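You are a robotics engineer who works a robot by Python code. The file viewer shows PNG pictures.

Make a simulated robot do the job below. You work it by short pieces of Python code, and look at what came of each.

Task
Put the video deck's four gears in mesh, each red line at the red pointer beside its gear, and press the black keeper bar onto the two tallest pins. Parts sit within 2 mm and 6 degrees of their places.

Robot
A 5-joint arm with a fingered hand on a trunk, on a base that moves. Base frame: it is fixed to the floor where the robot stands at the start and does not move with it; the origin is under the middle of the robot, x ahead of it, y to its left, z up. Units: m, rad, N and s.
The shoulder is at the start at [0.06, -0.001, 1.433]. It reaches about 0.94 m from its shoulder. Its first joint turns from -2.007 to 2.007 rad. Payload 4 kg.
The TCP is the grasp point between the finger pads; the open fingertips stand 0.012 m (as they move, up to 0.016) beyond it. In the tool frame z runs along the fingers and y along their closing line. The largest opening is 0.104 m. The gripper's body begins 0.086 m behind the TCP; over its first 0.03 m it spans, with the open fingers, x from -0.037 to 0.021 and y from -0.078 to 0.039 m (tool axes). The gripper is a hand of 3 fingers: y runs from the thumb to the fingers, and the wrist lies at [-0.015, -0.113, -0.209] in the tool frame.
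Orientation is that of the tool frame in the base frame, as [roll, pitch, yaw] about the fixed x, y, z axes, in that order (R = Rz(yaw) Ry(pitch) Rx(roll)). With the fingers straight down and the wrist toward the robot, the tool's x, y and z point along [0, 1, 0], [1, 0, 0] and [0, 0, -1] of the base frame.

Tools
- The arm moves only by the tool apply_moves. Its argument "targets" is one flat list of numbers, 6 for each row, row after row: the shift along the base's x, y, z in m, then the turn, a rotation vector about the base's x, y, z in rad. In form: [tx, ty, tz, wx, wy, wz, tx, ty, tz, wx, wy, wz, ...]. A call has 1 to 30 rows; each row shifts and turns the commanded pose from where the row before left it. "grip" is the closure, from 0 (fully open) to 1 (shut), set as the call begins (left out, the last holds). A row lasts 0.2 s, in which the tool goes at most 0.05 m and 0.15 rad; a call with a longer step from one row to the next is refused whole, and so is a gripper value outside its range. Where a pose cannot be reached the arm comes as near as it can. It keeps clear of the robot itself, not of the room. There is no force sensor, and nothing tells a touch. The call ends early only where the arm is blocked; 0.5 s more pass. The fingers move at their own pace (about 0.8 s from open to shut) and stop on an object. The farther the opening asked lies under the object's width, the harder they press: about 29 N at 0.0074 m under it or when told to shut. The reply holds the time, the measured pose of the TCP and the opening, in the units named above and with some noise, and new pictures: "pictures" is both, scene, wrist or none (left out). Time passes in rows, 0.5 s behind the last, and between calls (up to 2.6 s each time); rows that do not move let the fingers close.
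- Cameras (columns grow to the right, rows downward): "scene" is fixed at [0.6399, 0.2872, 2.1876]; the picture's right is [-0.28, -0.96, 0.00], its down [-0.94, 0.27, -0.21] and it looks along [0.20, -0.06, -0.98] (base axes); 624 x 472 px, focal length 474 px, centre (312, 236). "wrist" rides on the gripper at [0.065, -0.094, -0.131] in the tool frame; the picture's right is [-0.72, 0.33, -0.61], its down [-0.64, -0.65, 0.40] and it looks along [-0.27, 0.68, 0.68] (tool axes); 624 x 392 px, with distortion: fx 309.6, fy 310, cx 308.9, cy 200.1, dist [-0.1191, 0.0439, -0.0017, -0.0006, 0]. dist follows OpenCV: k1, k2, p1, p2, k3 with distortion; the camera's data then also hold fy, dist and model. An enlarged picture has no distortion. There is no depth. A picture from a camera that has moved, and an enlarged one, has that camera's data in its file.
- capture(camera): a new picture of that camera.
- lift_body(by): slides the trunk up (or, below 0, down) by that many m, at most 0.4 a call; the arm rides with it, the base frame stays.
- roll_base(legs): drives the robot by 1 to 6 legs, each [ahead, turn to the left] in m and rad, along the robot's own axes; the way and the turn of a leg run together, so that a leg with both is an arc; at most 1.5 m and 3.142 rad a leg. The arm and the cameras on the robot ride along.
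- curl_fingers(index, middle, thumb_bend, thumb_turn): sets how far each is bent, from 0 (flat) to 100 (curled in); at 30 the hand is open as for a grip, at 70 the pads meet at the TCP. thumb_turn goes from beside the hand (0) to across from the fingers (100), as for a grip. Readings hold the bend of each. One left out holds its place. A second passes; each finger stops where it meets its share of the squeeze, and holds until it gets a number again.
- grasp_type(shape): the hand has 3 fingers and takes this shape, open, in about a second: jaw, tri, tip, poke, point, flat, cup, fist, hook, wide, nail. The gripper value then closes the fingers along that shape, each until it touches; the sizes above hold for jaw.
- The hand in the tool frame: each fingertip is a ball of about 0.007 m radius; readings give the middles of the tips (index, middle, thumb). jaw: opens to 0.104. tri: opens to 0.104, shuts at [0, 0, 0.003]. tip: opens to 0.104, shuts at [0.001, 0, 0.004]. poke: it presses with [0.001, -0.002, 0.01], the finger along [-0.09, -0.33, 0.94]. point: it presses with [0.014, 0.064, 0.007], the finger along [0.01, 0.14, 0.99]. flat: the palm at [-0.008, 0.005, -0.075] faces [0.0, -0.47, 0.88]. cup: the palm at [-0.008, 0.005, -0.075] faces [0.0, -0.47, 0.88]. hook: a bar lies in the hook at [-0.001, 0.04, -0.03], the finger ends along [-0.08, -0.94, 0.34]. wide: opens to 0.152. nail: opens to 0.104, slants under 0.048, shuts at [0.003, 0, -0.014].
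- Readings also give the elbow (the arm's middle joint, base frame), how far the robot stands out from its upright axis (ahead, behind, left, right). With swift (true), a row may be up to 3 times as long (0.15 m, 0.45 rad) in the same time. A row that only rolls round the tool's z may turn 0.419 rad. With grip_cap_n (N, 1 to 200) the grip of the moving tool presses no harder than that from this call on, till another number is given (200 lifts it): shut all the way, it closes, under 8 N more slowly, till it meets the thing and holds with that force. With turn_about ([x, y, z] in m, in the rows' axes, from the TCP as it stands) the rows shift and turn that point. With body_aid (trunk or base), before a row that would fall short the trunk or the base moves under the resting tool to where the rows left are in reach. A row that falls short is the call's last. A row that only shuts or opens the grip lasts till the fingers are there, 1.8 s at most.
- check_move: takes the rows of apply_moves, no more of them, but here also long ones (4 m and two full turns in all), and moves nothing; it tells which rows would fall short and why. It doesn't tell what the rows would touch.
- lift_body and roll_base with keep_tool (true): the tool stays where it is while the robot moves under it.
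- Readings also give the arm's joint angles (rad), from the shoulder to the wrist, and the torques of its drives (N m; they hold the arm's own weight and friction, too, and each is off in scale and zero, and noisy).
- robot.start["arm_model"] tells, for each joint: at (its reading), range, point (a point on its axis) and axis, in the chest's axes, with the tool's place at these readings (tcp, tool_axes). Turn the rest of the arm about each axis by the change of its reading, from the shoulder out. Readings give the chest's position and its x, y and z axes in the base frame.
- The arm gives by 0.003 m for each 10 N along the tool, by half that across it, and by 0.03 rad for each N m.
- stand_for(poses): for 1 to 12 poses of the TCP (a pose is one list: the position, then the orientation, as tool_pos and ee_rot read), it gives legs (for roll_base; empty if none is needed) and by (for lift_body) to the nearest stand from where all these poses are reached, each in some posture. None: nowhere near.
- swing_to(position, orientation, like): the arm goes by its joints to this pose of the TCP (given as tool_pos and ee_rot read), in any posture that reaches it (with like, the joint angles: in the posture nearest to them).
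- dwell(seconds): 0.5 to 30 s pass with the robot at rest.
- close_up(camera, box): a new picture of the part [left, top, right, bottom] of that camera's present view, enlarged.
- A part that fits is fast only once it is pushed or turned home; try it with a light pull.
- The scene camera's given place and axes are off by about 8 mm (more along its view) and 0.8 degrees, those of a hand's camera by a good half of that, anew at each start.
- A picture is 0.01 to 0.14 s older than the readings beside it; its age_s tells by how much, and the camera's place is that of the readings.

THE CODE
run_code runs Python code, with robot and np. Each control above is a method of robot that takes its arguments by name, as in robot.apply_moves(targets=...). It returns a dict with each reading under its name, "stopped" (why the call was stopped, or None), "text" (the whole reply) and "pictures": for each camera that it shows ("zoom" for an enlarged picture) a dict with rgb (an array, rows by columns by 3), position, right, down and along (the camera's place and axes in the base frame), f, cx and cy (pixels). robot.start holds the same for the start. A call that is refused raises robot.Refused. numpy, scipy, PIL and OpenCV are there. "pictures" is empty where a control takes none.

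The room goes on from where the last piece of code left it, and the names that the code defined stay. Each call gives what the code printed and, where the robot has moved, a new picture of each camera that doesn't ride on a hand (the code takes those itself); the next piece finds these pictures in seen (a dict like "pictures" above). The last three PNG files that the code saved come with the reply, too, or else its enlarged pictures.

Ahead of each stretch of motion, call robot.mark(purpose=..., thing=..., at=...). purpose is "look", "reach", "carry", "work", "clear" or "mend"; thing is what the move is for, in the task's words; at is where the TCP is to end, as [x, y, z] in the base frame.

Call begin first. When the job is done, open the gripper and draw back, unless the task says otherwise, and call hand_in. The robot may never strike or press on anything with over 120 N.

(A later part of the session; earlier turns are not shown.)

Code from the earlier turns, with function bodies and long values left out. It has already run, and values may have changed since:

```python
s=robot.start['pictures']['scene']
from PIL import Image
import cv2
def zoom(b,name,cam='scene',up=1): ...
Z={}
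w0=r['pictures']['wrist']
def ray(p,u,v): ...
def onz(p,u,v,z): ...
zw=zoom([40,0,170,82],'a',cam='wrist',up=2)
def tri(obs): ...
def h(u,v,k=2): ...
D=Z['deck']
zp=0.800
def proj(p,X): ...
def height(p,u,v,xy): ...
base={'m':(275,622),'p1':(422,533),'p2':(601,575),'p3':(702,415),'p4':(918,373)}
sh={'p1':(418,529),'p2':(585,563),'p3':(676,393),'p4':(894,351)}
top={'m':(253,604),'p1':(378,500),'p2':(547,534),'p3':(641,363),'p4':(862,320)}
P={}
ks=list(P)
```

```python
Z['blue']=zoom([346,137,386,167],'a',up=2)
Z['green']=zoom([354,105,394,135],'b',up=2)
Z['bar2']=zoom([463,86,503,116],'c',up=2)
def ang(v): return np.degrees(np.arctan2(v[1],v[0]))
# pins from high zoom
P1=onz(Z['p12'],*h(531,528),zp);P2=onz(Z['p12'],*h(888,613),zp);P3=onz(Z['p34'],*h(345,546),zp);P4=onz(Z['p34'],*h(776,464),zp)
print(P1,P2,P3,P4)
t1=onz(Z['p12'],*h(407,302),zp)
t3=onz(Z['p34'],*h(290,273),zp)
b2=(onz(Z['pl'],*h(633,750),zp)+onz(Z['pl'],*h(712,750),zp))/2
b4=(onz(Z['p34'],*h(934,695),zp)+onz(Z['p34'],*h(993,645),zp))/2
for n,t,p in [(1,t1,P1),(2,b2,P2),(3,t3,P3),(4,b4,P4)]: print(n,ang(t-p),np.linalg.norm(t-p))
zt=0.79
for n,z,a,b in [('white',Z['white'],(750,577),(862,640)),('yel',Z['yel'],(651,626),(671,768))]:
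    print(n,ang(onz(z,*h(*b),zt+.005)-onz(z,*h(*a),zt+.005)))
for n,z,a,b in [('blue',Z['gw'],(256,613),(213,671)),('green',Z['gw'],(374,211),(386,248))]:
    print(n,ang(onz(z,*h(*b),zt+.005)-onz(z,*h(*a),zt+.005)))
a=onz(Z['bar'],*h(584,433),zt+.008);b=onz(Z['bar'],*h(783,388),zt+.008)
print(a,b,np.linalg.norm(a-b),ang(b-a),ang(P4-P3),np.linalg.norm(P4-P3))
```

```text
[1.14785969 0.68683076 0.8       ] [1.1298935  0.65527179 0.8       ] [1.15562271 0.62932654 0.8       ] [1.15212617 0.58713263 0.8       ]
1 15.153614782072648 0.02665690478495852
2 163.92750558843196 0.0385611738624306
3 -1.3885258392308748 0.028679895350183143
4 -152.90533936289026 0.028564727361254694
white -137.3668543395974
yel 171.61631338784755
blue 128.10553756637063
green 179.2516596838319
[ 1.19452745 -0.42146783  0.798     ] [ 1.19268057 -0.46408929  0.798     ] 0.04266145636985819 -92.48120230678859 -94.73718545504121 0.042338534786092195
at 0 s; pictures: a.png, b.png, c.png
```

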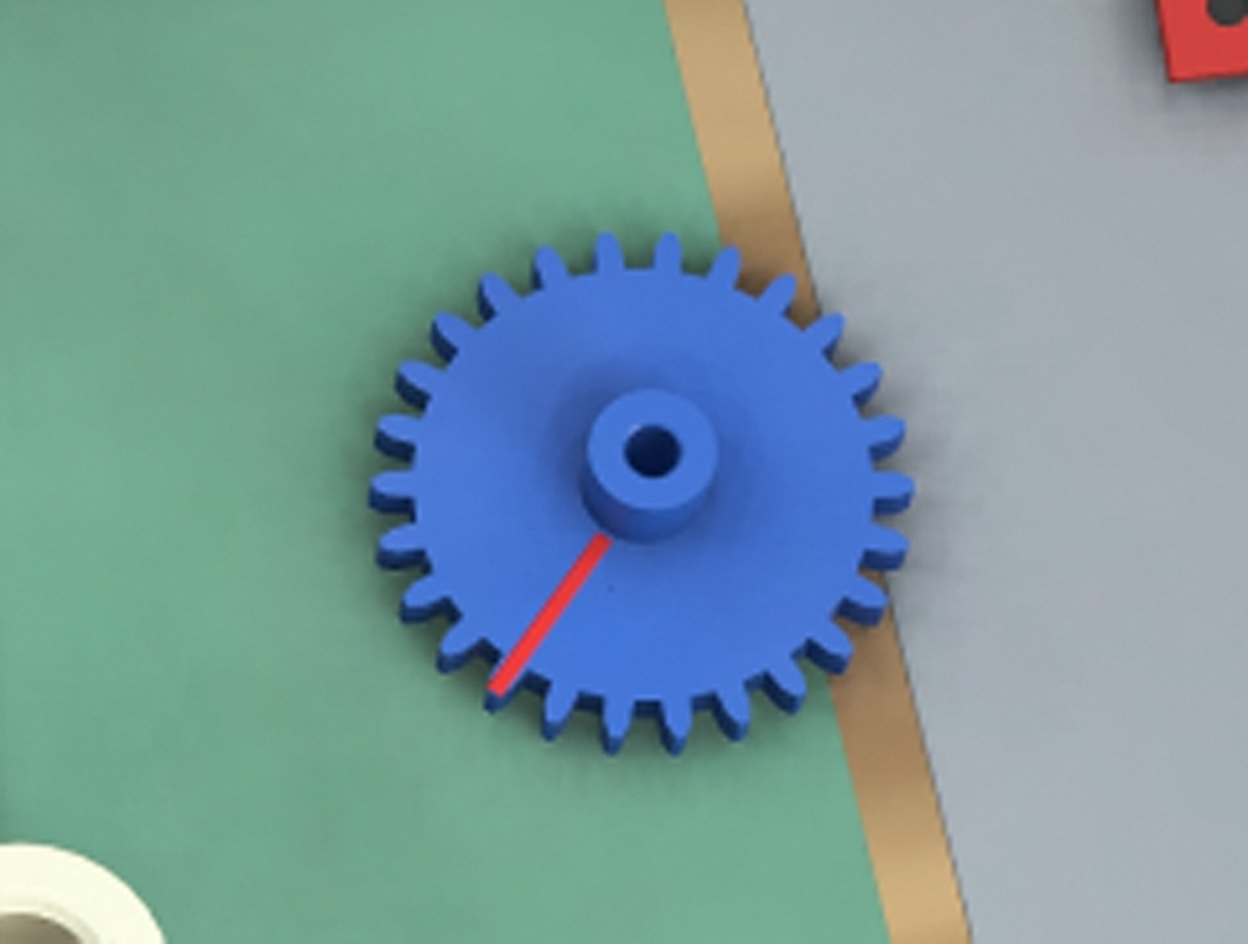

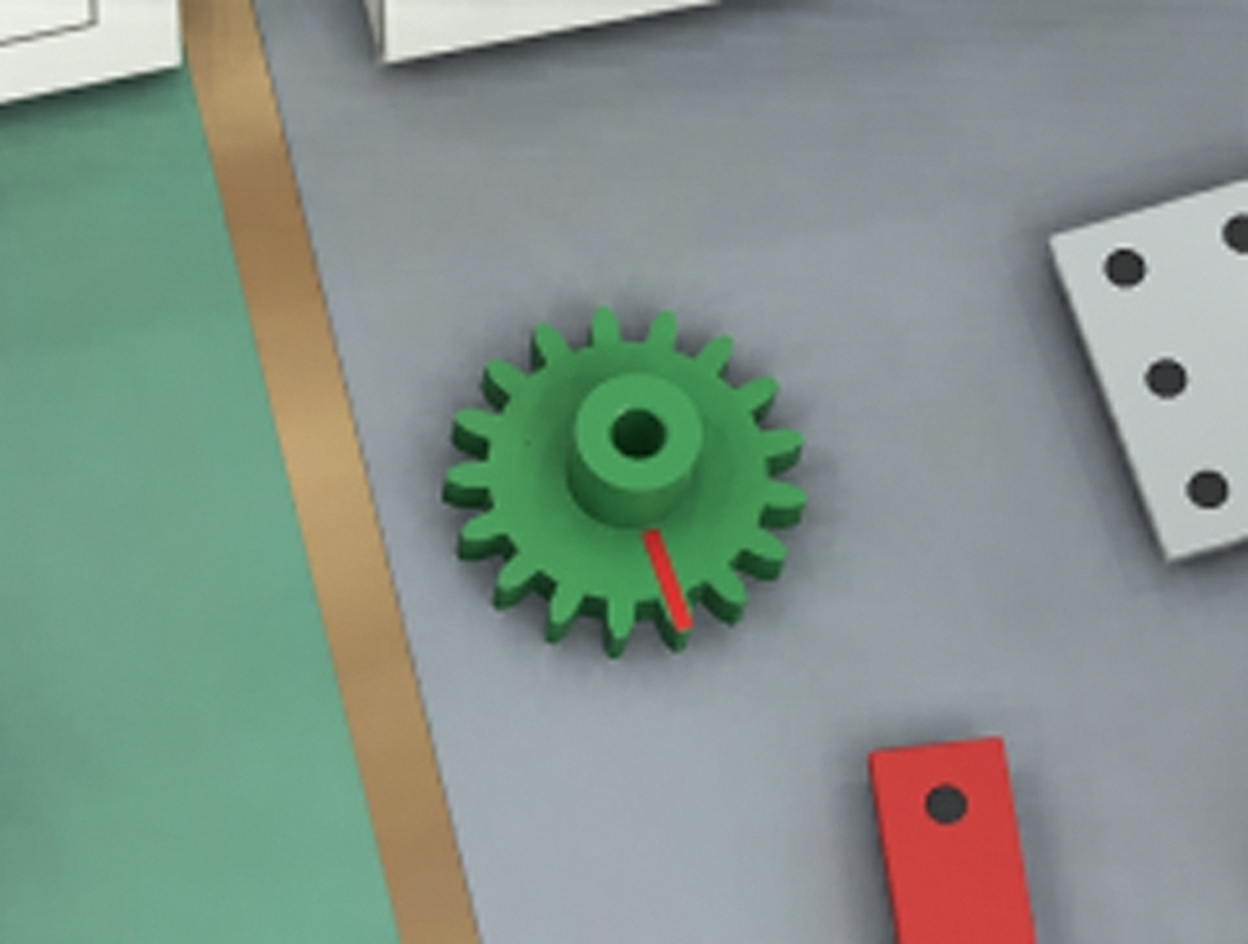

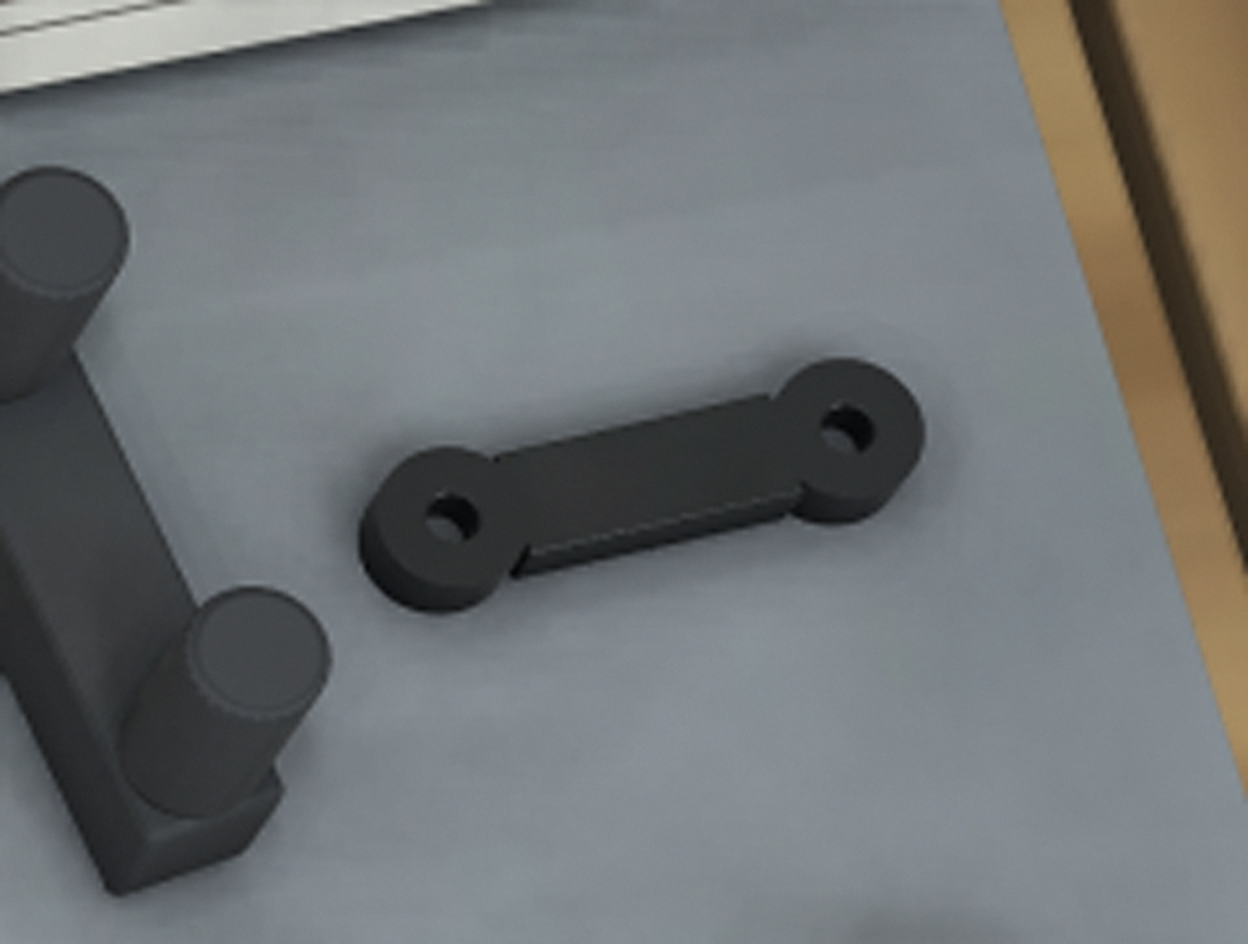

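```python
from scipy.spatial.transform import Rotation as Rot
from scipy.optimize import least_squares
AM=robot.start['arm_model']
q_at=np.array(AM['at']);AX=np.array(AM['axis']);PT=np.array(AM['point']);RNG=np.array(AM['range'])
T0=np.array(AM['tcp']);R0=np.array(AM['tool_axes']).T
u_,_,vt=np.linalg.svd(R0);R0=u_@vt
JI=[0,1,3,5,6]
def fk(q,pts=False):
    R=np.eye(3);t=np.zeros(3);out=[]
    for j in JI:
        out.append(R@PT[j]+t)
        a=AX[j]/np.linalg.norm(AX[j]);Rj=Rot.from_rotvec(a*(q[j]-q_at[j])).as_matrix()
        t=t+R@(PT[j]-Rj@PT[j]);R=R@Rj
    if pts: return R@T0+t,R@R0,out
    return R@T0+t,R@R0
def RofE(e): return Rot.from_euler('xyz',e).as_matrix()
def EofR(R): return Rot.from_matrix(R).as_euler('xyz')
def Rz(a): return Rot.from_euler('z',a,degrees=True).as_matrix()
def chest(r):
    C=np.array(r['chest axes']).T;u,_,v=np.linalg.svd(C);return np.array(r['chest position']),u@v
st=robot.start
cp,cR=chest(st)
p,R=fk(np.array(st['joint angles']))
print(cp+cR@p,st['tool_pos'],EofR(cR@R),st['ee_rot'])
rax=R0.T@AX[6];print('roll axis in tool',rax, 'pt',R0.T@(PT[6]-T0),R0.T@(PT[5]-T0))
print('j0 axis in base',cR@AX[0],cp+cR@PT[0],cp+cR@PT[1])
# repeated still readings for noise
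L=[robot.capture(camera='scene') for i in range(4)]
for r in L: print(r['text'])
zoom([380,360,470,428],'a',up=2);
```

```text
[ 0.31669514 -0.14229675  0.95904174] [0.3046, -0.142, 0.9642] [ 2.65742007 -0.04442699  0.98705384] [2.645, -0.05, 0.988]
roll axis in tool [-3.38291214e-05  6.01877746e-01  7.98654887e-01] pt [-0.0151096  -0.07128977 -0.15337288] [-0.01510369 -0.1134759  -0.20925042]
j0 axis in base [ 1.56001008e-06 -1.61499182e-06 -9.99976965e-01] [ 5.97666190e-02 -1.47886019e-04  1.33325693e+00] [ 5.97266554e-02 -1.07408874e-04  1.43326411e+00]
taken
taken
taken
taken
at 0 s; pictures: a.png
```

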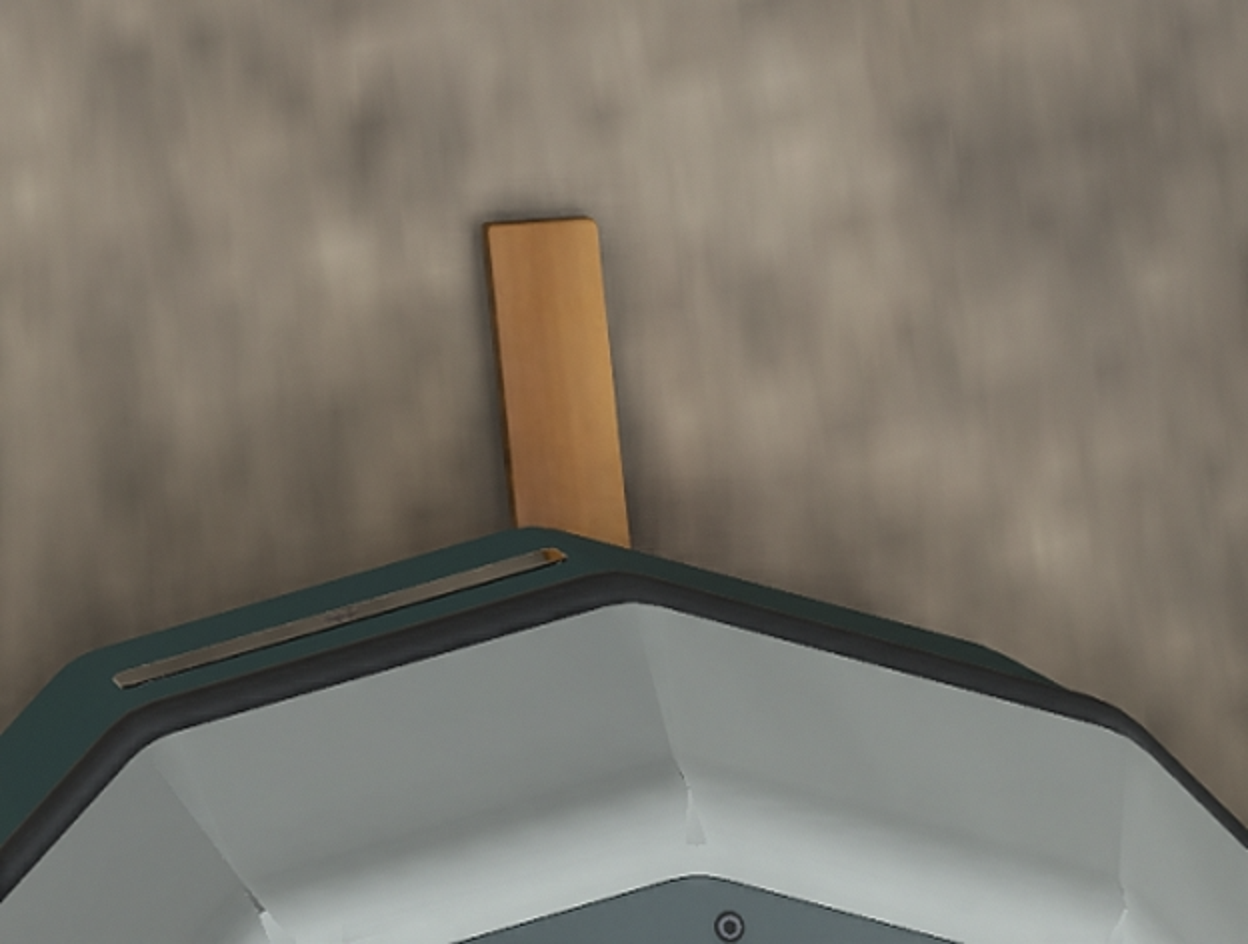

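```python
WR=np.array([-0.0151,-0.11348,-0.20925]);RAX=np.array([0,0.60188,0.79865]);RAX/=np.linalg.norm(RAX)
p0=np.array(st['tool_pos']);Rr=RofE(st['ee_rot'])
w=p0+Rr@WR;print(w,ang(w[:2]-np.array([0.0598,-0.0001])),ang(Rr@RAX), np.degrees(-0.555-0.0078*0-0.006))
RDOWN=np.array([[0,1,0],[1,0,0],[0,0,-1.]]).T
def Rgrasp(psi,gam=0,tilt=0):
    # tool y azimuth psi, side lean gam about tool y, lean about tool x
    return Rz(psi)@RDOWN@Rot.from_euler('y',gam,degrees=True).as_matrix()@Rot.from_euler('x',tilt,degrees=True).as_matrix()
def feas_psi(p,sh,gam=0,tilt=0,flip=False):
    psi=ang(p[:2]-sh[:2])+(180 if flip else 0)
    for i in range(30):
        R=Rgrasp(psi,gam,tilt);w=p+R@WR
        e=(ang(w[:2]-sh[:2])+(180 if flip else 0)-ang(R@RAX)+180)%360-180
        psi+=e*0.7
    return psi
def ik(p,R,cp,cR,q0):
    def f(x):
        q=np.zeros(7);q[JI]=x;a,b=fk(q)
        return np.r_[(cp+cR@a-p),0.2*Rot.from_matrix(R.T@cR@b).as_rotvec()]
    r=least_squares(f,np.array(q0)[JI]);q=np.zeros(7);q[JI]=r.x
    return q,np.linalg.norm(r.fun)
sh0=np.array([0.0598,-0.0001,1.433])
def rowto(pa,Ra,pb,Rb): return list(pb-pa)+list(Rot.from_matrix(Rb@Ra.T).as_rotvec())
for d,z,gam,flip in [(0.5,0.95,0,False),(0.5,1.05,6,True),(0.5,1.05,-6,True),(0.54,1.1,5.3,True),(0.56,1.15,5,True),(0.5,1.1,4,True)]:
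    p=np.array([0.06+d,0,z]);psi=feas_psi(p,sh0,gam,0,flip);R=Rgrasp(psi,gam)
    q,e=ik(p,R,cp,cR,[0,1.5,0,1,0,0.5,(2.9*np.sign(gam) if flip else 0)])
    print(d,z,gam,flip,round(psi,2),q.round(3),round(e,5))
    c=robot.check_move(targets=rowto(p0,Rr,p,R));print(c['text'])
    print(robot.stand_for(poses=[list(p)+list(EofR(R))])['text'])
```

```text
[ 0.12618673 -0.05023414  1.09319231] -37.0594912672297 -32.084272333838136 -32.142932306839185
0.5 0.95 0 False -1.72 [ 0.022  1.229  0.     1.864  0.    -0.598 -0.   ] 0.0
would fall short: row 1 (row 1: the arm can't take that pose from this posture; short by 0.282 m and 0.716 rad; another posture of the arm reaches the last pose; with body_aid the robot looks for a place from which the rows are in reach)
fingertips at the last pose, as now bent (base frame): [[0.623, 0.008, 0.947], [0.624, -0.009, 0.946], [0.506, 0.006, 0.948]]
legs: []
by: 0.0
0.5 1.05 6 True 174.52 [-0.05   1.327  0.     1.022  0.     1.446  3.314] 3e-05
would fall short: row 1 (row 1: joint 4 at its end (1 is at the shoulder); short by 0.305 m and 2.618 rad; another posture of the arm reaches the last pose; with body_aid the robot looks for a place from which the rows are in reach)
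fingertips at the last pose, as now bent (base frame): [[0.507, 0.003, 1.047], [0.507, 0.02, 1.044], [0.624, -0.002, 1.048]]
legs: [[0.075, 0.0]]
by: -0.1
0.5 1.05 -6 True 188.92 [-0.026  1.307  0.     1.054  0.     1.433 -3.315] 2e-05
would fall short: row 1 (row 1: joint 4 at its end (1 is at the shoulder); short by 0.305 m and 2.443 rad; another posture of the arm reaches the last pose; with body_aid the robot looks for a place from which the rows are in reach)
fingertips at the last pose, as now bent (base frame): [[0.509, -0.01, 1.046], [0.505, 0.006, 1.047], [0.623, 0.013, 1.048]]
legs: [[0.075, 0.0]]
by: -0.1
0.54 1.1 5.3 True 175.18 [-0.046  1.353  0.     0.798  0.     1.642  3.294] 3e-05
would fall short: row 1 (row 1: joint 4 at its end (1 is at the shoulder); short by 0.355 m and 2.618 rad; another posture of the arm reaches the last pose; with body_aid the robot looks for a place from which the rows are in reach)
fingertips at the last pose, as now bent (base frame): [[0.547, 0.003, 1.097], [0.547, 0.02, 1.095], [0.664, -0.001, 1.098]]
legs: [[0.15, 0.0]]
by: 0.0
0.56 1.15 5 True 175.46 [-0.044  1.344  0.     0.663  0.     1.785  3.286] 2e-05
would fall short: row 1 (row 1: joint 4 at its end (1 is at the shoulder); short by 0.393 m and 2.618 rad; another posture of the arm reaches the last pose; with body_aid the robot looks for a place from which the rows are in reach)
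fingertips at the last pose, as now bent (base frame): [[0.567, 0.002, 1.147], [0.567, 0.019, 1.145], [0.684, -0.001, 1.148]]
legs: [[0.15, 0.0]]
by: 0.0
0.5 1.1 4 True 176.91 [-0.046  1.2    0.     1.117  0.     1.473  3.257] 3e-05
would fall short: row 1 (row 1: joint 4 at its end (1 is at the shoulder); short by 0.322 m and 2.601 rad; another posture of the arm reaches the last pose; with body_aid the robot looks for a place from which the rows are in reach)
fingertips at the last pose, as now bent (base frame): [[0.507, 0.001, 1.097], [0.507, 0.018, 1.095], [0.624, 0.001, 1.098]]
legs: [[0.075, 0.0]]
by: 0.0
at 0 s; pictures: scene
```

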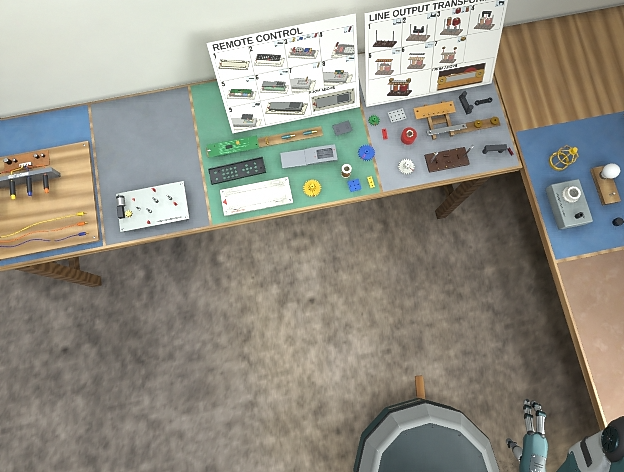

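```python
# re-express the model in the true (leaning) chest frame
Rh=Rz(np.degrees(-0.0078))
AX0=np.array(AM['axis']);PT0=np.array(AM['point'])
off=np.array([0,0,1.4356])
AX=(Rh.T@cR@AX0.T).T
PT=(Rh.T@((cp+(cR@PT0.T).T)-off).T).T
T0=Rh.T@(cp+cR@np.array(AM['tcp'])-off)
u_,_,vt=np.linalg.svd(np.array(AM['tool_axes']).T);R0=Rh.T@cR@(u_@vt)
p,R=fk(np.array(st['joint angles']))
print(cp+cR@p,st['tool_pos'],EofR(cR@R),st['ee_rot'])
print(PT[JI].round(4),AX[JI].round(4))
def fkw(q,cp,cR):
    a,b=fk(q);return cp+cR@a,cR@b
def rows_from(poses):
    out=[]
    for (pa,Ra),(pb,Rb) in zip(poses,poses[1:]): out+=rowto(pa,Ra,pb,Rb)
    return [float(x) for x in out]
q0=np.array(st['joint angles'])
for d,z,gam,flip in [(0.5,0.95,0,False),(0.5,1.05,5.3,True),(0.54,1.1,5.3,True),(0.56,1.15,5,True),(0.5,1.1,4,True)]:
    p=np.array([0.05+d,0,z]);psi=feas_psi(p,sh0,gam,0,flip);R=Rgrasp(psi,gam)
    q,e=ik(p,R,cp,cR,[0,1.5,0,1,0,0.5,(-2.9*np.sign(gam) if flip else 0)])
    poses=[fkw(q0+(q-q0)*s_,cp,cR) for s_ in np.linspace(0,1,31)]
    print(d,z,gam,flip,round(psi,2),q.round(3),round(e,5))
    c=robot.check_move(targets=rows_from(poses));print(c['text'])
print(c.keys())
```

```text
[ 0.30457886 -0.14143331  0.96297584] [0.3046, -0.142, 0.9642] [ 2.64678622 -0.05084207  0.98755996] [2.645, -0.05, 0.988]
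[[ 5.980e-02  3.000e-04 -1.023e-01]
 [ 5.970e-02  4.000e-04 -2.300e-03]
 [ 3.425e-01 -1.750e-01 -7.920e-02]
 [ 1.405e-01 -4.970e-02 -3.450e-01]
 [ 1.944e-01 -8.310e-02 -3.748e-01]] [[ 0.     -0.     -1.    ]
 [ 0.5269  0.8499 -0.    ]
 [ 0.5269  0.8499 -0.    ]
 [ 0.5269  0.8499 -0.    ]
 [ 0.7692 -0.477  -0.4253]]
0.5 0.95 0 False -1.75 [ 2.400e-02  1.247e+00  0.000e+00  1.837e+00  0.000e+00 -5.770e-01
 -1.000e-03] 0.00013
every row is in reach
fingertips at the last pose, as now bent (base frame): [[0.613, 0.008, 0.948], [0.614, -0.009, 0.947], [0.496, 0.005, 0.949]]
0.5 1.05 5.3 True 175.4 [-0.047  1.364  0.     0.969  0.     1.473 -2.992] 0.00019
every row is in reach
fingertips at the last pose, as now bent (base frame): [[0.497, 0.002, 1.048], [0.497, 0.019, 1.046], [0.614, -0.001, 1.049]]
0.54 1.1 5.3 True 175.22 [-0.044  1.407  0.     0.713  0.     1.685 -2.991] 0.00017
every row is in reach
fingertips at the last pose, as now bent (base frame): [[0.537, 0.002, 1.099], [0.537, 0.019, 1.096], [0.654, -0.002, 1.099]]
0.56 1.15 5 True 175.5 [-0.042  1.416  0.     0.545  0.     1.843 -3.   ] 0.00016
every row is in reach
fingertips at the last pose, as now bent (base frame): [[0.557, 0.002, 1.148], [0.557, 0.019, 1.146], [0.674, -0.001, 1.149]]
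0.5 1.1 4 True 176.95 [-0.044  1.239  0.     1.064  0.     1.5   -3.029] 0.00019
every row is in reach
fingertips at the last pose, as now bent (base frame): [[0.497, 0.0, 1.098], [0.497, 0.017, 1.096], [0.614, 0.0, 1.099]]
dict_keys(['stopped', 'text', 'every row is in reach', 'fingertips at the last pose, as now bent (base frame)', 'pictures'])
at 0 s; pictures: scene
```

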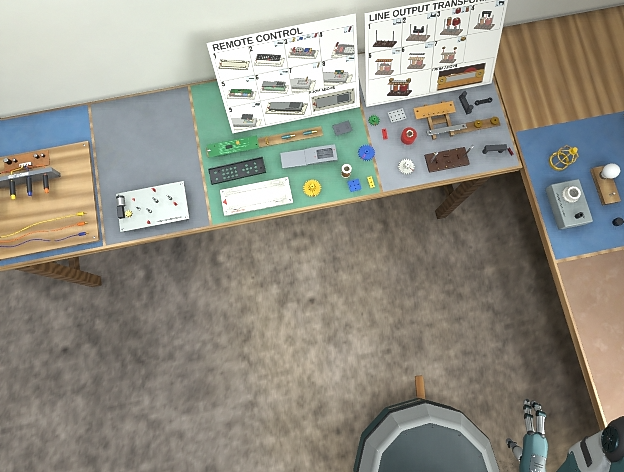

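```python
eL=onz(s,0,804/3,0.79);eR=onz(s,1563/3,503/3,0.79);eS=onz(s,1815/3,1280/3,0.79)
tv=(eL-eR)[:2];tv/=np.linalg.norm(tv);nv=np.array([tv[1],-tv[0]])
print(eL,eR,eS,nv,ang(nv),nv@eL[:2],tv@eR[:2],tv@eS[:2])
def nt(p): return np.array([nv@np.asarray(p)[:2],tv@np.asarray(p)[:2]])
for n,(u,v,z) in dict(footL=(302/3,855/3,0),footR=(1310/3,655/3,0),strip=(419,376,0.005),pbl=(1100/3,319/3,0.79),pbr=(1476/3,250/3,0.79),pAl=(699/3,398/3,0.79),pAr=(1080/3,322/3,0.79)).items():
    p=onz(s,u,v,z);print(n,p.round(3),nt(p).round(3))
print('poster top right',tri([(s,1525/3,-8/3),(w0,520/2,52/2)]))
G0={'white':onz(Z['white'],*h(672,460),0.811),'yel':onz(Z['yel'],*h(631,449),0.811),'blue':onz(Z['blue'],*h(653,450),0.8045),'green':onz(Z['green'],*h(638,433),0.8045),
 'bar':(onz(Z['bar2'],*h(453,516),0.796)+onz(Z['bar2'],*h(848,428),0.796))/2}
PL={'white':P1+[0,0,.024],'yel':P2+[0,0,.0305],'blue':P3+[0,0,.0305],'green':P4+[0,0,.0305],'bar':(P3+P4)/2+[0,0,.036]}
DEL={'white':152.5,'yel':-7.7,'blue':-129.5,'green':27.8,'bar':-2.3}
for k in G0: print(k,G0[k].round(4),nt(G0[k]).round(3),nt(PL[k]).round(3))
nE=nv@eL[:2]
def stand(t,nb=0.35,hd=-90,zc=1.25):
    xy=nv*(nE-nb)+tv*t;th=ang(nv)+hd
    return np.array([xy[0],xy[1],zc]),Rz(th)
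def solve_pose(p,cpz,cRz,gam,flip,tilt=0):
    sh=cpz+cRz@PT[1];psi=feas_psi(p,sh,gam,tilt,flip);R=Rgrasp(psi,gam,tilt)
    j0=np.radians(-(ang(p[:2]-sh[:2])-ang(cRz[:,0])+180)%360-180)
    q,e=ik(p,R,cpz,cRz,[j0,1.5,0,1,0,0.5,(-2.9*np.sign(gam) if flip else 0)])
    return psi,R,q,e
from scipy.optimize import brentq
def wrap(a): return (a+180)%360-180
def plan(k,tp,gam,f1,f2,zc=1.25,nb=0.35):
    c=stand(tp,nb,zc=zc);psi,R,q,e=solve_pose(G0[k],*c,gam,f1)
    g=lambda t: wrap(feas_psi(PL[k],stand(t,nb,zc=zc)[0]+stand(t,nb,zc=zc)[1]@PT[1],gam,0,f2)-psi-DEL[k])
    t2=brentq(g,0.2,1.4);psi2,R2,q2,e2=solve_pose(PL[k],*stand(t2,nb,zc=zc),gam,f2)
    print(k,'pick t',tp,round(psi,1),q[JI].round(2),round(e,4),'place t',round(t2,3),round(psi2,1),q2[JI].round(2),round(e2,4))
for g in [5.3,-5.3]:
    for tp in [0.0,0.05]:
        plan('white',tp,g,True,False);plan('white',tp,g,False,True)
plan('yel',0.3,0,False,False)
for g in [6,-6]:
    for tp in [0.4,0.5]:
        plan('blue',tp,g,False,True)
    plan('blue',0.35,g,True,False)
plan('green',0.25,0,False,False)
plan('bar',0.0,0,False,False)
```

```text
[1.08693109 1.12419254 0.79      ] [ 0.9526962  -0.47960243  0.79      ] [ 0.17776786 -0.42747943  0.79      ] [ 0.9965156  -0.08340665] -4.784407076633454 0.9893786472227735 -0.3984701070792491 -0.41116289684556356
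footL [1.132 1.162 0.   ] [1.031 1.252]
footR [ 1.003 -0.435  0.   ] [ 1.035 -0.35 ]
strip [ 0.342 -0.121  0.005] [ 0.351 -0.092]
pbl [ 1.283 -0.08   0.79 ] [1.285 0.027]
pbr [ 1.248 -0.494  0.79 ] [ 1.285 -0.388]
pAl [1.314 0.353 0.79 ] [1.28  0.462]
pAr [ 1.286 -0.059  0.79 ] [1.286 0.049]
poster top right (array([ 1.36470589, -0.48340154,  1.05170631]), [np.float64(0.001147198555296226), np.float64(0.001147198555296126)])
white [ 1.0536 -0.137   0.811 ] [ 1.061 -0.049] [1.087 0.78 ]
yel [1.0678 0.1634 0.811 ] [1.05  0.252] [1.071 0.747]
blue [ 1.1319 -0.0317  0.8045] [1.131 0.063] [1.099 0.724]
green [ 1.2292 -0.0871  0.8045] [1.232 0.016] [1.099 0.681]
bar [ 1.1945 -0.444   0.796 ] [ 1.227 -0.343] [1.099 0.702]
white pick t 0.0 172.5 [-1.65  1.27  1.37  1.15 -2.99] 0.0 place t 1.01 -35.0 [-1.17  1.05  2.06 -0.62  0.15] 0.0
white pick t 0.0 -13.0 [-1.55  1.08  2.2  -0.79  0.15] 0.0 place t 1.108 139.5 [-1.07  1.52  0.75  1.53 -2.99] 0.0
white pick t 0.05 165.7 [-1.53  1.28  1.36  1.16 -2.99] 0.0 place t 1.075 -41.8 [-1.05  1.06  1.98 -0.55  0.15] 0.0
white pick t 0.05 -19.8 [-1.43  1.08  2.2  -0.79  0.15] 0.0 place t 1.184 132.7 [-0.95  1.77  0.21  1.77 -2.99] 0.0103
white pick t 0.0 185.0 [-1.62  1.26  1.39  1.14  2.99] 0.0 place t 1.035 -22.5 [-1.14  1.05  2.03 -0.58 -0.15] 0.0
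white pick t 0.0 2.4 [-1.57  1.07  2.2  -0.78 -0.15] 0.0 place t 1.081 154.9 [-1.09  1.44  0.91  1.45  2.99] 0.0
white pick t 0.05 178.2 [-1.5   1.26  1.38  1.15  2.99] 0.0 place t 1.102 -29.3 [-1.02  1.07  1.93 -0.5  -0.15] 0.0
white pick t 0.05 -4.4 [-1.46  1.07  2.19 -0.77 -0.15] 0.0 place t 1.154 148.1 [-0.98  1.65  0.46  1.68  2.99] 0.0
yel pick t 0.3 -5.3 [-1.56  1.07  2.23 -0.8  -0.  ] 0.0 place t 0.854 -13.0 [-1.43  1.01  2.2  -0.71 -0.  ] 0.0
blue pick t 0.4 -44.3 [-1.02  1.17  1.74 -0.42  0.17] 0.0 place t 0.648 186.2 [-1.9   1.35  1.09  1.35 -2.97] 0.0
blue pick t 0.5 -52.2 [-0.88  1.23  1.52 -0.26  0.17] 0.0 place t 0.715 178.3 [-1.76  1.31  1.18  1.3  -2.97] 0.0
blue pick t 0.35 144.7 [-1.18  1.81  0.21  1.77 -2.97] 0.0007 place t 0.517 15.2 [-2.06  1.06  1.9  -0.48  0.17] 0.0
blue pick t 0.4 -27.3 [-1.04  1.16  1.73 -0.4  -0.17] 0.0 place t 0.624 203.2 [-1.92  1.35  1.08  1.36  2.97] 0.0
blue pick t 0.5 -35.3 [-0.9   1.23  1.51 -0.25 -0.17] 0.0 place t 0.694 195.2 [-1.78  1.31  1.19  1.3   2.97] 0.0
blue pick t 0.35 159.2 [-1.15  1.7   0.42  1.68  2.97] 0.0 place t 0.544 29.7 [-2.03  1.05  1.94 -0.5  -0.17] 0.0
green pick t 0.25 -22.6 [-1.26  1.23  1.51 -0.25 -0.  ] 0.0 place t 0.645 5.2 [-1.75  1.02  2.09 -0.62 -0.  ] 0.0
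bar pick t 0.0 -31.8 [-1.1   1.31  1.34 -0.15 -0.  ] 0.0 place t 1.003 -34.1 [-1.06  1.03  1.94 -0.48 -0.  ] 0.0
at 0 s; pictures: none, as the robot has not moved
```

```python
S={'r':st}
KEYS=['t','tool_pos','ee_rot','width','bend','fingertips','joint angles','joint torques','robot x, y, heading','chest position','chest axes','stands out','stopped']
LOG=[]
def rec(r,show=True):
    S['r']=r;LOG.append({k:v for k,v in r.items() if k!='pictures'})
    if show:
        for k in KEYS:
            if k in r: print(' ',k,r[k])
    return r
robot.mark(purpose='reach',thing='white gear',at=[1.054,-0.137,0.81])
r=rec(robot.roll_base(legs=[[0.641,-0.087],[0,-1.56]]))
print(r['text'])
```

```text
t 7.3
  tool_pos [0.4876, -0.3371, 0.9637]
  ee_rot [2.647, -0.049, -0.607]
  width 0.1037
  bend [30.0, 30.0, 30.0, 97.0]
  fingertips [[0.0053, 0.058, 0.0025], [-0.0105, 0.0589, 0.0038], [-0.0001, -0.0588, 0.0016]]
  joint angles [0.555, 1.705, 0.0, 2.304, 0.0, -2.011, 0.054]
  joint torques [0.2, -16.31, 0.31, 4.9, -0.09, -0.88, -0.04]
  robot x, y, heading [0.635, -0.0292, -1.603]
  chest position [0.6318, -0.0301, 1.4314]
  chest axes [[-0.0306, -0.9995, 0.0004], [0.9995, -0.0306, 0.0], [0.0, 0.0004, 1.0]]
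  stands out [0.425, 0.286, 0.326, 0.326]
  stopped None
t: 7.3
tool_pos: [0.4876, -0.3371, 0.9637]
ee_rot: [2.647, -0.049, -0.607]
width: 0.1037
shape: jaw
bend: [30.0, 30.0, 30.0, 97.0]
fingertips: [[0.0053, 0.058, 0.0025], [-0.0105, 0.0589, 0.0038], [-0.0001, -0.0588, 0.0016]]
joint angles: [0.555, 1.705, 0.0, 2.304, 0.0, -2.011, 0.054]
joint torques: [0.2, -16.31, 0.31, 4.9, -0.09, -0.88, -0.04]
elbow: [0.4453, -0.3659, 1.3496]
trunk travel left (down, up): [-0.946, 0.044]
robot x, y, heading: [0.635, -0.0292, -1.603]
stands out: [0.425, 0.286, 0.326, 0.326]
chest position: [0.6318, -0.0301, 1.4314]
chest axes: [[-0.0306, -0.9995, 0.0004], [0.9995, -0.0306, 0.0], [0.0, 0.0004, 1.0]]
at 7 s; pictures: scene
```

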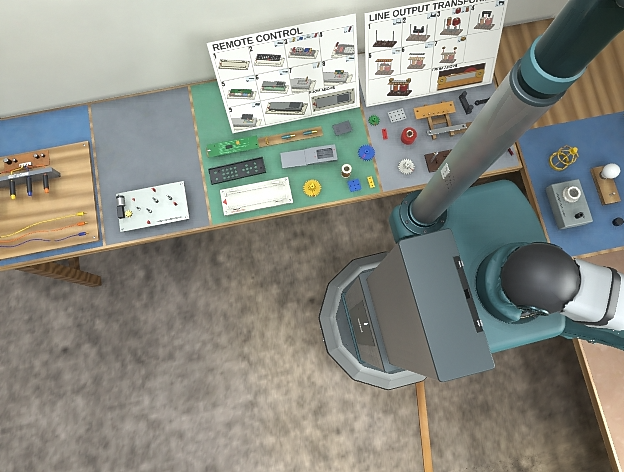

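```python
r=S['r'];cp,cR=chest(r);q0=np.array(r['joint angles'])
p,R=fkw(q0,cp,cR);print(p,r['tool_pos'],EofR(R),r['ee_rot'])
for j0 in [-1.5,-1.65,-1.75,-1.85,-1.93]:
  for qq in ([1.27,1.37,1.15,2.99],[1.05,2.06,-0.62,0]):
    q=np.zeros(7);q[JI]=[j0]+qq
    poses=[fkw(q0+(q-q0)*s_,cp,cR) for s_ in np.linspace(0,1,31)]
    c=robot.check_move(targets=rows_from(poses));print(j0,qq,c['text'].split('\n')[0])
zoom([300,130,624,400],'a',up=2);
r=robot.capture(camera='wrist');w1=r['pictures']['wrist'];Image.fromarray(w1['rgb']).resize((1248,784),Image.BICUBIC).save('b.png')
```

```text
[ 0.48702843 -0.33686263  0.95997456] [0.4876, -0.3371, 0.9637] [ 2.64417514 -0.04946836 -0.60802907] [2.647, -0.049, -0.607]
-1.5 [1.27, 1.37, 1.15, 2.99] every row is in reach
-1.5 [1.05, 2.06, -0.62, 0] every row is in reach
-1.65 [1.27, 1.37, 1.15, 2.99] every row is in reach
-1.65 [1.05, 2.06, -0.62, 0] every row is in reach
-1.75 [1.27, 1.37, 1.15, 2.99] every row is in reach
-1.75 [1.05, 2.06, -0.62, 0] every row is in reach
-1.85 [1.27, 1.37, 1.15, 2.99] every row is in reach
-1.85 [1.05, 2.06, -0.62, 0] every row is in reach
-1.93 [1.27, 1.37, 1.15, 2.99] every row is in reach
-1.93 [1.05, 2.06, -0.62, 0] every row is in reach
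at 7 s; pictures: scene, a.png, b.png
```

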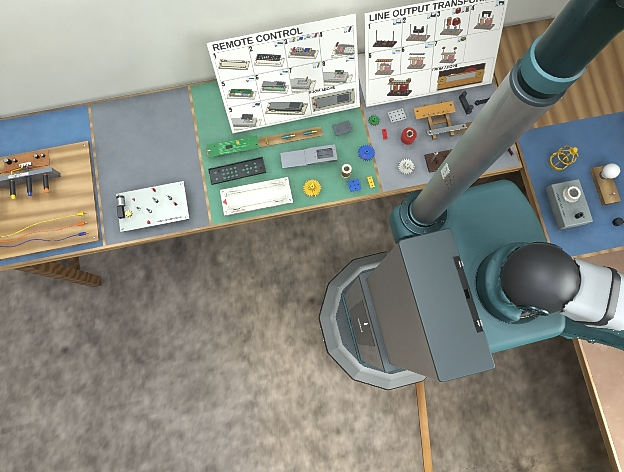

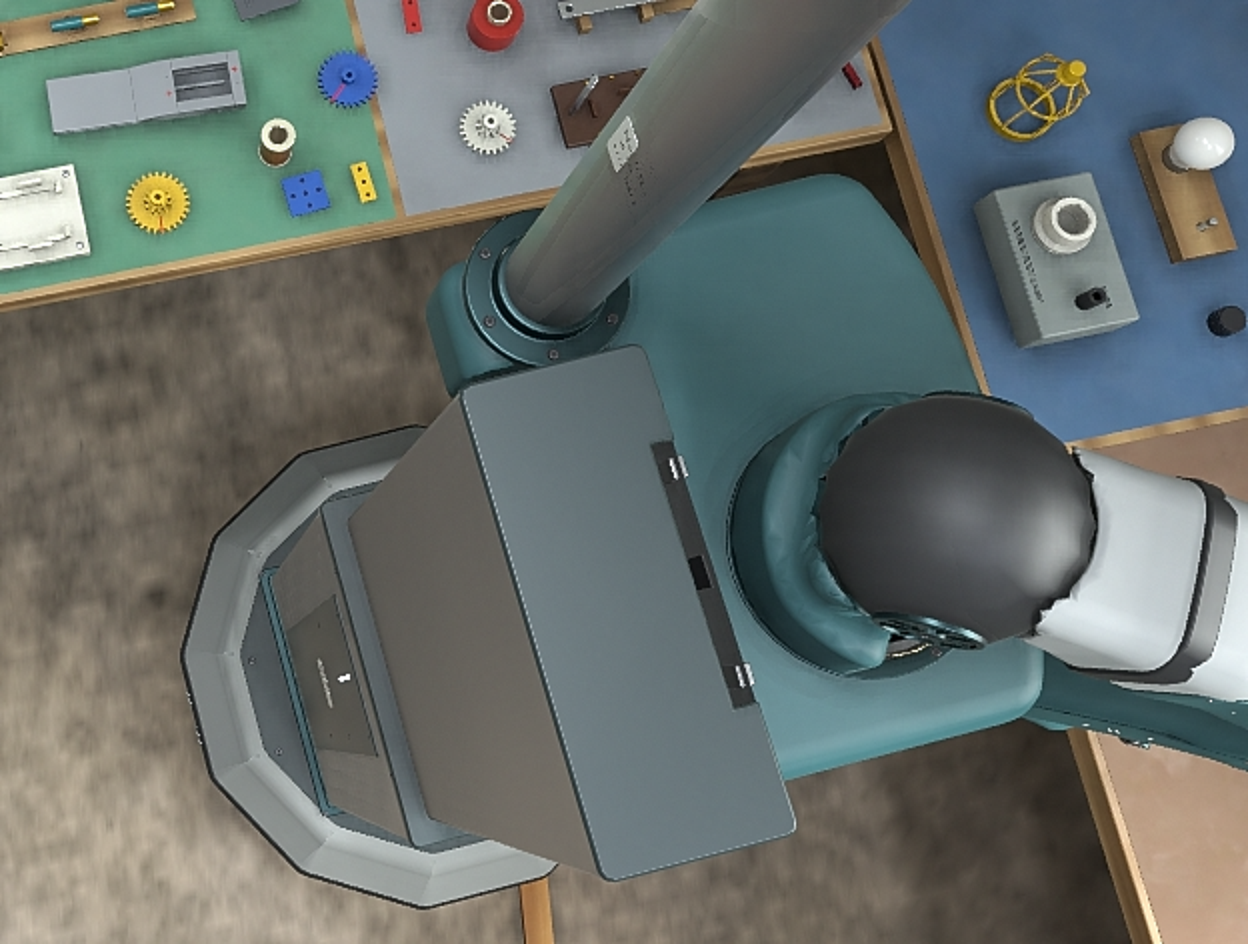

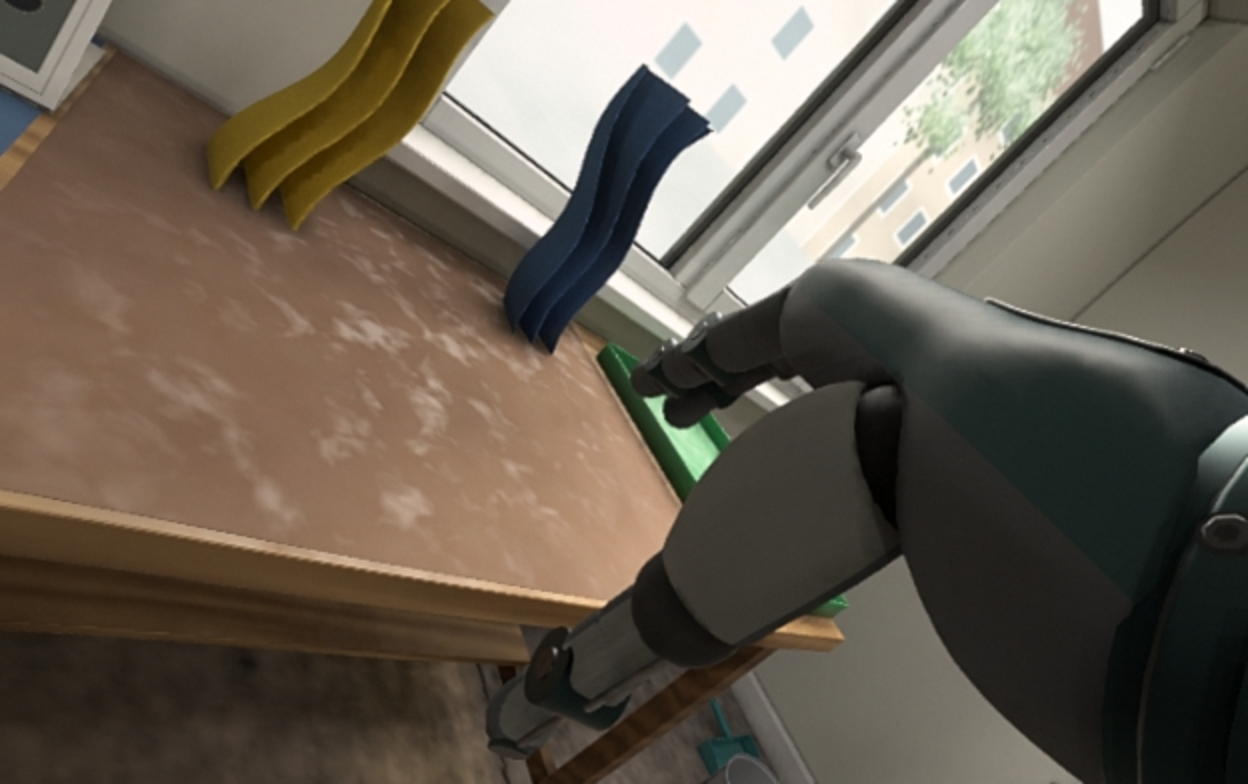

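```python
def camtool(p,r):
    R=RofE(r['ee_rot']);t=np.array(r['tool_pos'])
    C=np.array([p['right'],p['down'],p['along']]).T
    return R.T@(np.array(p['position'])-t),R.T@C
print(camtool(w0,st));print(camtool(w1,S['r']))
def draw(p,pts=None,circ=None,name='a',up=2,lines=None):
    im=np.array(Image.fromarray(p['rgb']).resize((p['rgb'].shape[1]*up,p['rgb'].shape[0]*up),Image.BICUBIC))
    f=lambda uv:tuple(int(round(((x+0.5)*up-0.5)*16)) for x in uv)
    if pts is not None:
        for X in pts: cv2.circle(im,f(proj(p,X)),24,(255,0,255),-1,cv2.LINE_AA,4)
    if circ is not None:
        for X,rad in circ:
            d=X-np.array(p['position']);L=np.linalg.norm(d);d/=L
            a=np.cross(d,[0,0,1.]);a/=np.linalg.norm(a);b=np.cross(d,a)
            for t in np.linspace(0,2*np.pi,48): cv2.circle(im,f(proj(p,X+rad*(np.cos(t)*a+np.sin(t)*b))),16,(0,255,0),-1,cv2.LINE_AA,4)
    if lines is not None:
        for Ls in lines:
            cv2.polylines(im,[np.array([f(uv) for uv in proj(p,Ls)],np.int32)],False,(255,0,255),1,cv2.LINE_AA,4)
    Image.fromarray(im).save(name+'.png')
def tipsw(r): return np.array(r['tool_pos'])+(RofE(r['ee_rot'])@np.array(r['fingertips']).T).T
zf0=zoom([300,150,400,230],None,cam='wrist');draw(zf0,circ=[(X,0.007) for X in tipsw(S['r'])],name='a')
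zt0=zoom([220,300,340,390],None,cam='wrist');draw(zt0,circ=[(X,0.007) for X in tipsw(S['r'])],name='b')
r_open=S['r']
```

```text
(array([ 0.06532085, -0.09318247, -0.13252861]), array([[-0.71937874, -0.64078979, -0.2680954 ],
       [ 0.32776215, -0.65338514,  0.682387  ],
       [-0.61232782,  0.40310218,  0.68010198]]))
(array([ 0.06299579, -0.09371697, -0.13120831]), array([[-0.7190187 , -0.64096586, -0.2685162 ],
       [ 0.32489894, -0.6516237 ,  0.68545225],
       [-0.61435401,  0.40560333,  0.6768506 ]]))
at 7 s; pictures: a.png, b.png
```

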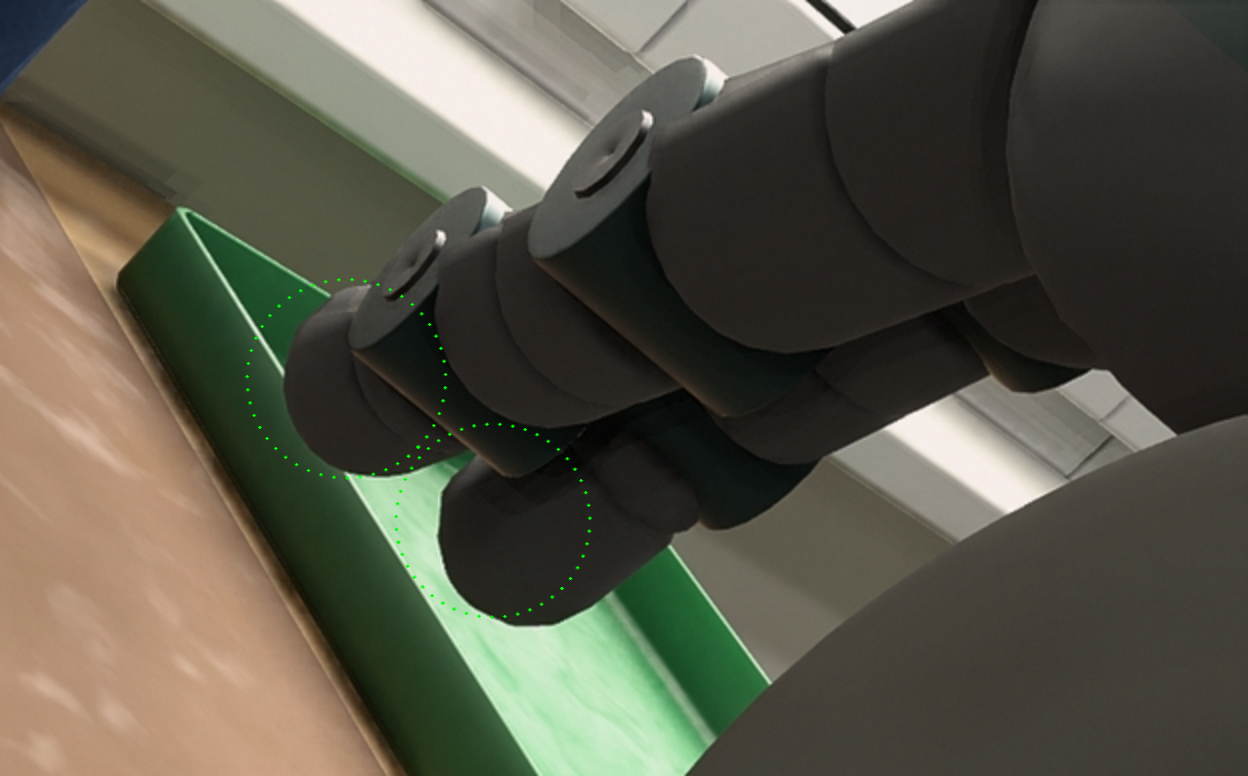

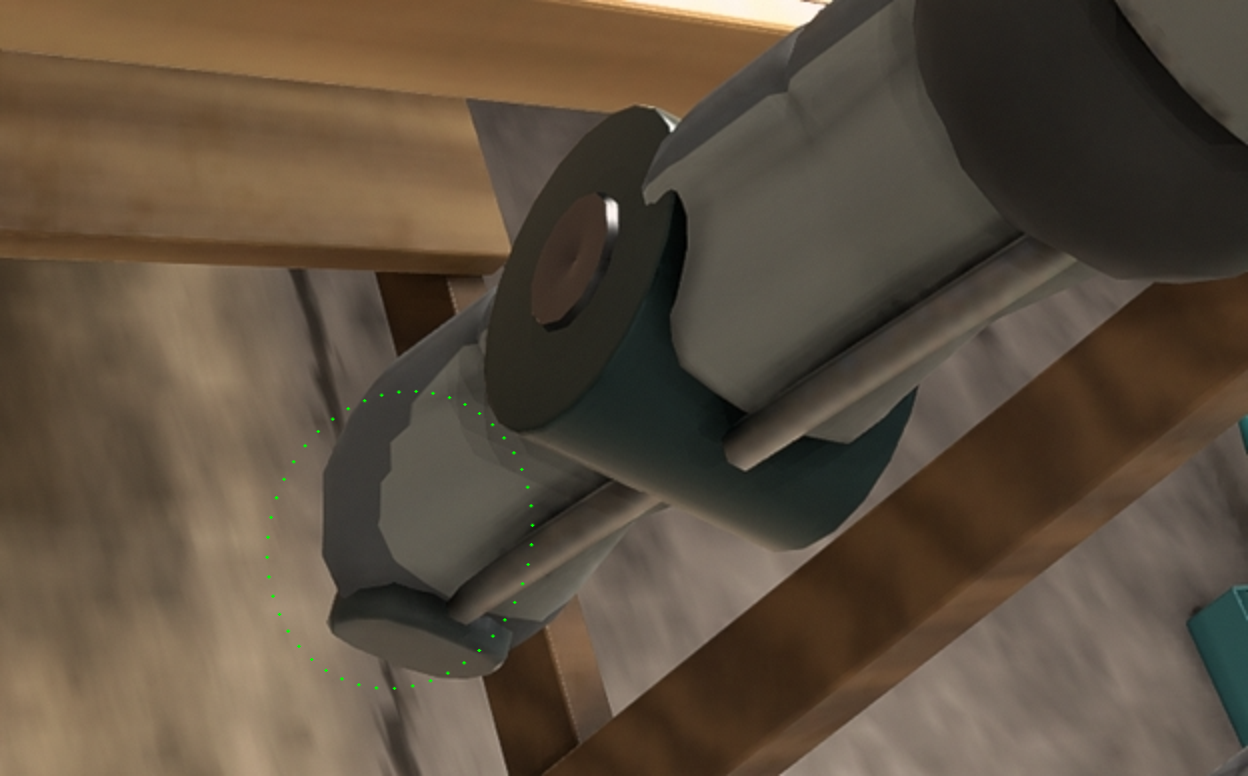

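```python
for p in [w1,zf0,zt0]: print(p['position'],p['right'],p['down'],p['along'])
for i in range(6):
    r=robot.capture(camera='wrist');p=r['pictures']['wrist'];print(p['position'],p['right'],p['down'],p['along'],p['age_s'])
print(r.keys())
import os;print(os.listdir('.'))
```

```text
[ 0.619  -0.2521  1.0377] [-0.6146  0.4337  0.6589] [-0.2817  0.6595 -0.6969] [-0.7368 -0.614  -0.2832]
[ 0.619  -0.2521  1.0377] [-0.6146  0.4337  0.6589] [-0.2817  0.6595 -0.6969] [-0.7368 -0.614  -0.2832]
[ 0.619  -0.2521  1.0377] [-0.6146  0.4337  0.6589] [-0.2817  0.6595 -0.6969] [-0.7368 -0.614  -0.2832]
[ 0.619  -0.2521  1.0377] [-0.6146  0.4337  0.6589] [-0.2817  0.6595 -0.6969] [-0.7368 -0.614  -0.2832] 0.078
[ 0.619  -0.2521  1.0377] [-0.6146  0.4337  0.6589] [-0.2817  0.6595 -0.6969] [-0.7368 -0.614  -0.2832] 0.078
[ 0.619  -0.2521  1.0377] [-0.6146  0.4337  0.6589] [-0.2817  0.6595 -0.6969] [-0.7368 -0.614  -0.2832] 0.078
[ 0.619  -0.2521  1.0377] [-0.6146  0.4337  0.6589] [-0.2817  0.6595 -0.6969] [-0.7368 -0.614  -0.2832] 0.078
[ 0.619  -0.2521  1.0377] [-0.6146  0.4337  0.6589] [-0.2817  0.6595 -0.6969] [-0.7368 -0.614  -0.2832] 0.078
[ 0.619  -0.2521  1.0377] [-0.6146  0.4337  0.6589] [-0.2817  0.6595 -0.6969] [-0.7368 -0.614  -0.2832] 0.078
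dict_keys(['stopped', 'text', 'taken', 'pictures'])
['now.json', '.link', '.new', 'a.png', '.mark', 'c.png', 'z0.png', '.shown', 'z1.png', 'printed.txt', 'pics', 'z2.png', 'b.png']
at 7 s; pictures: none, as the robot has not moved
```

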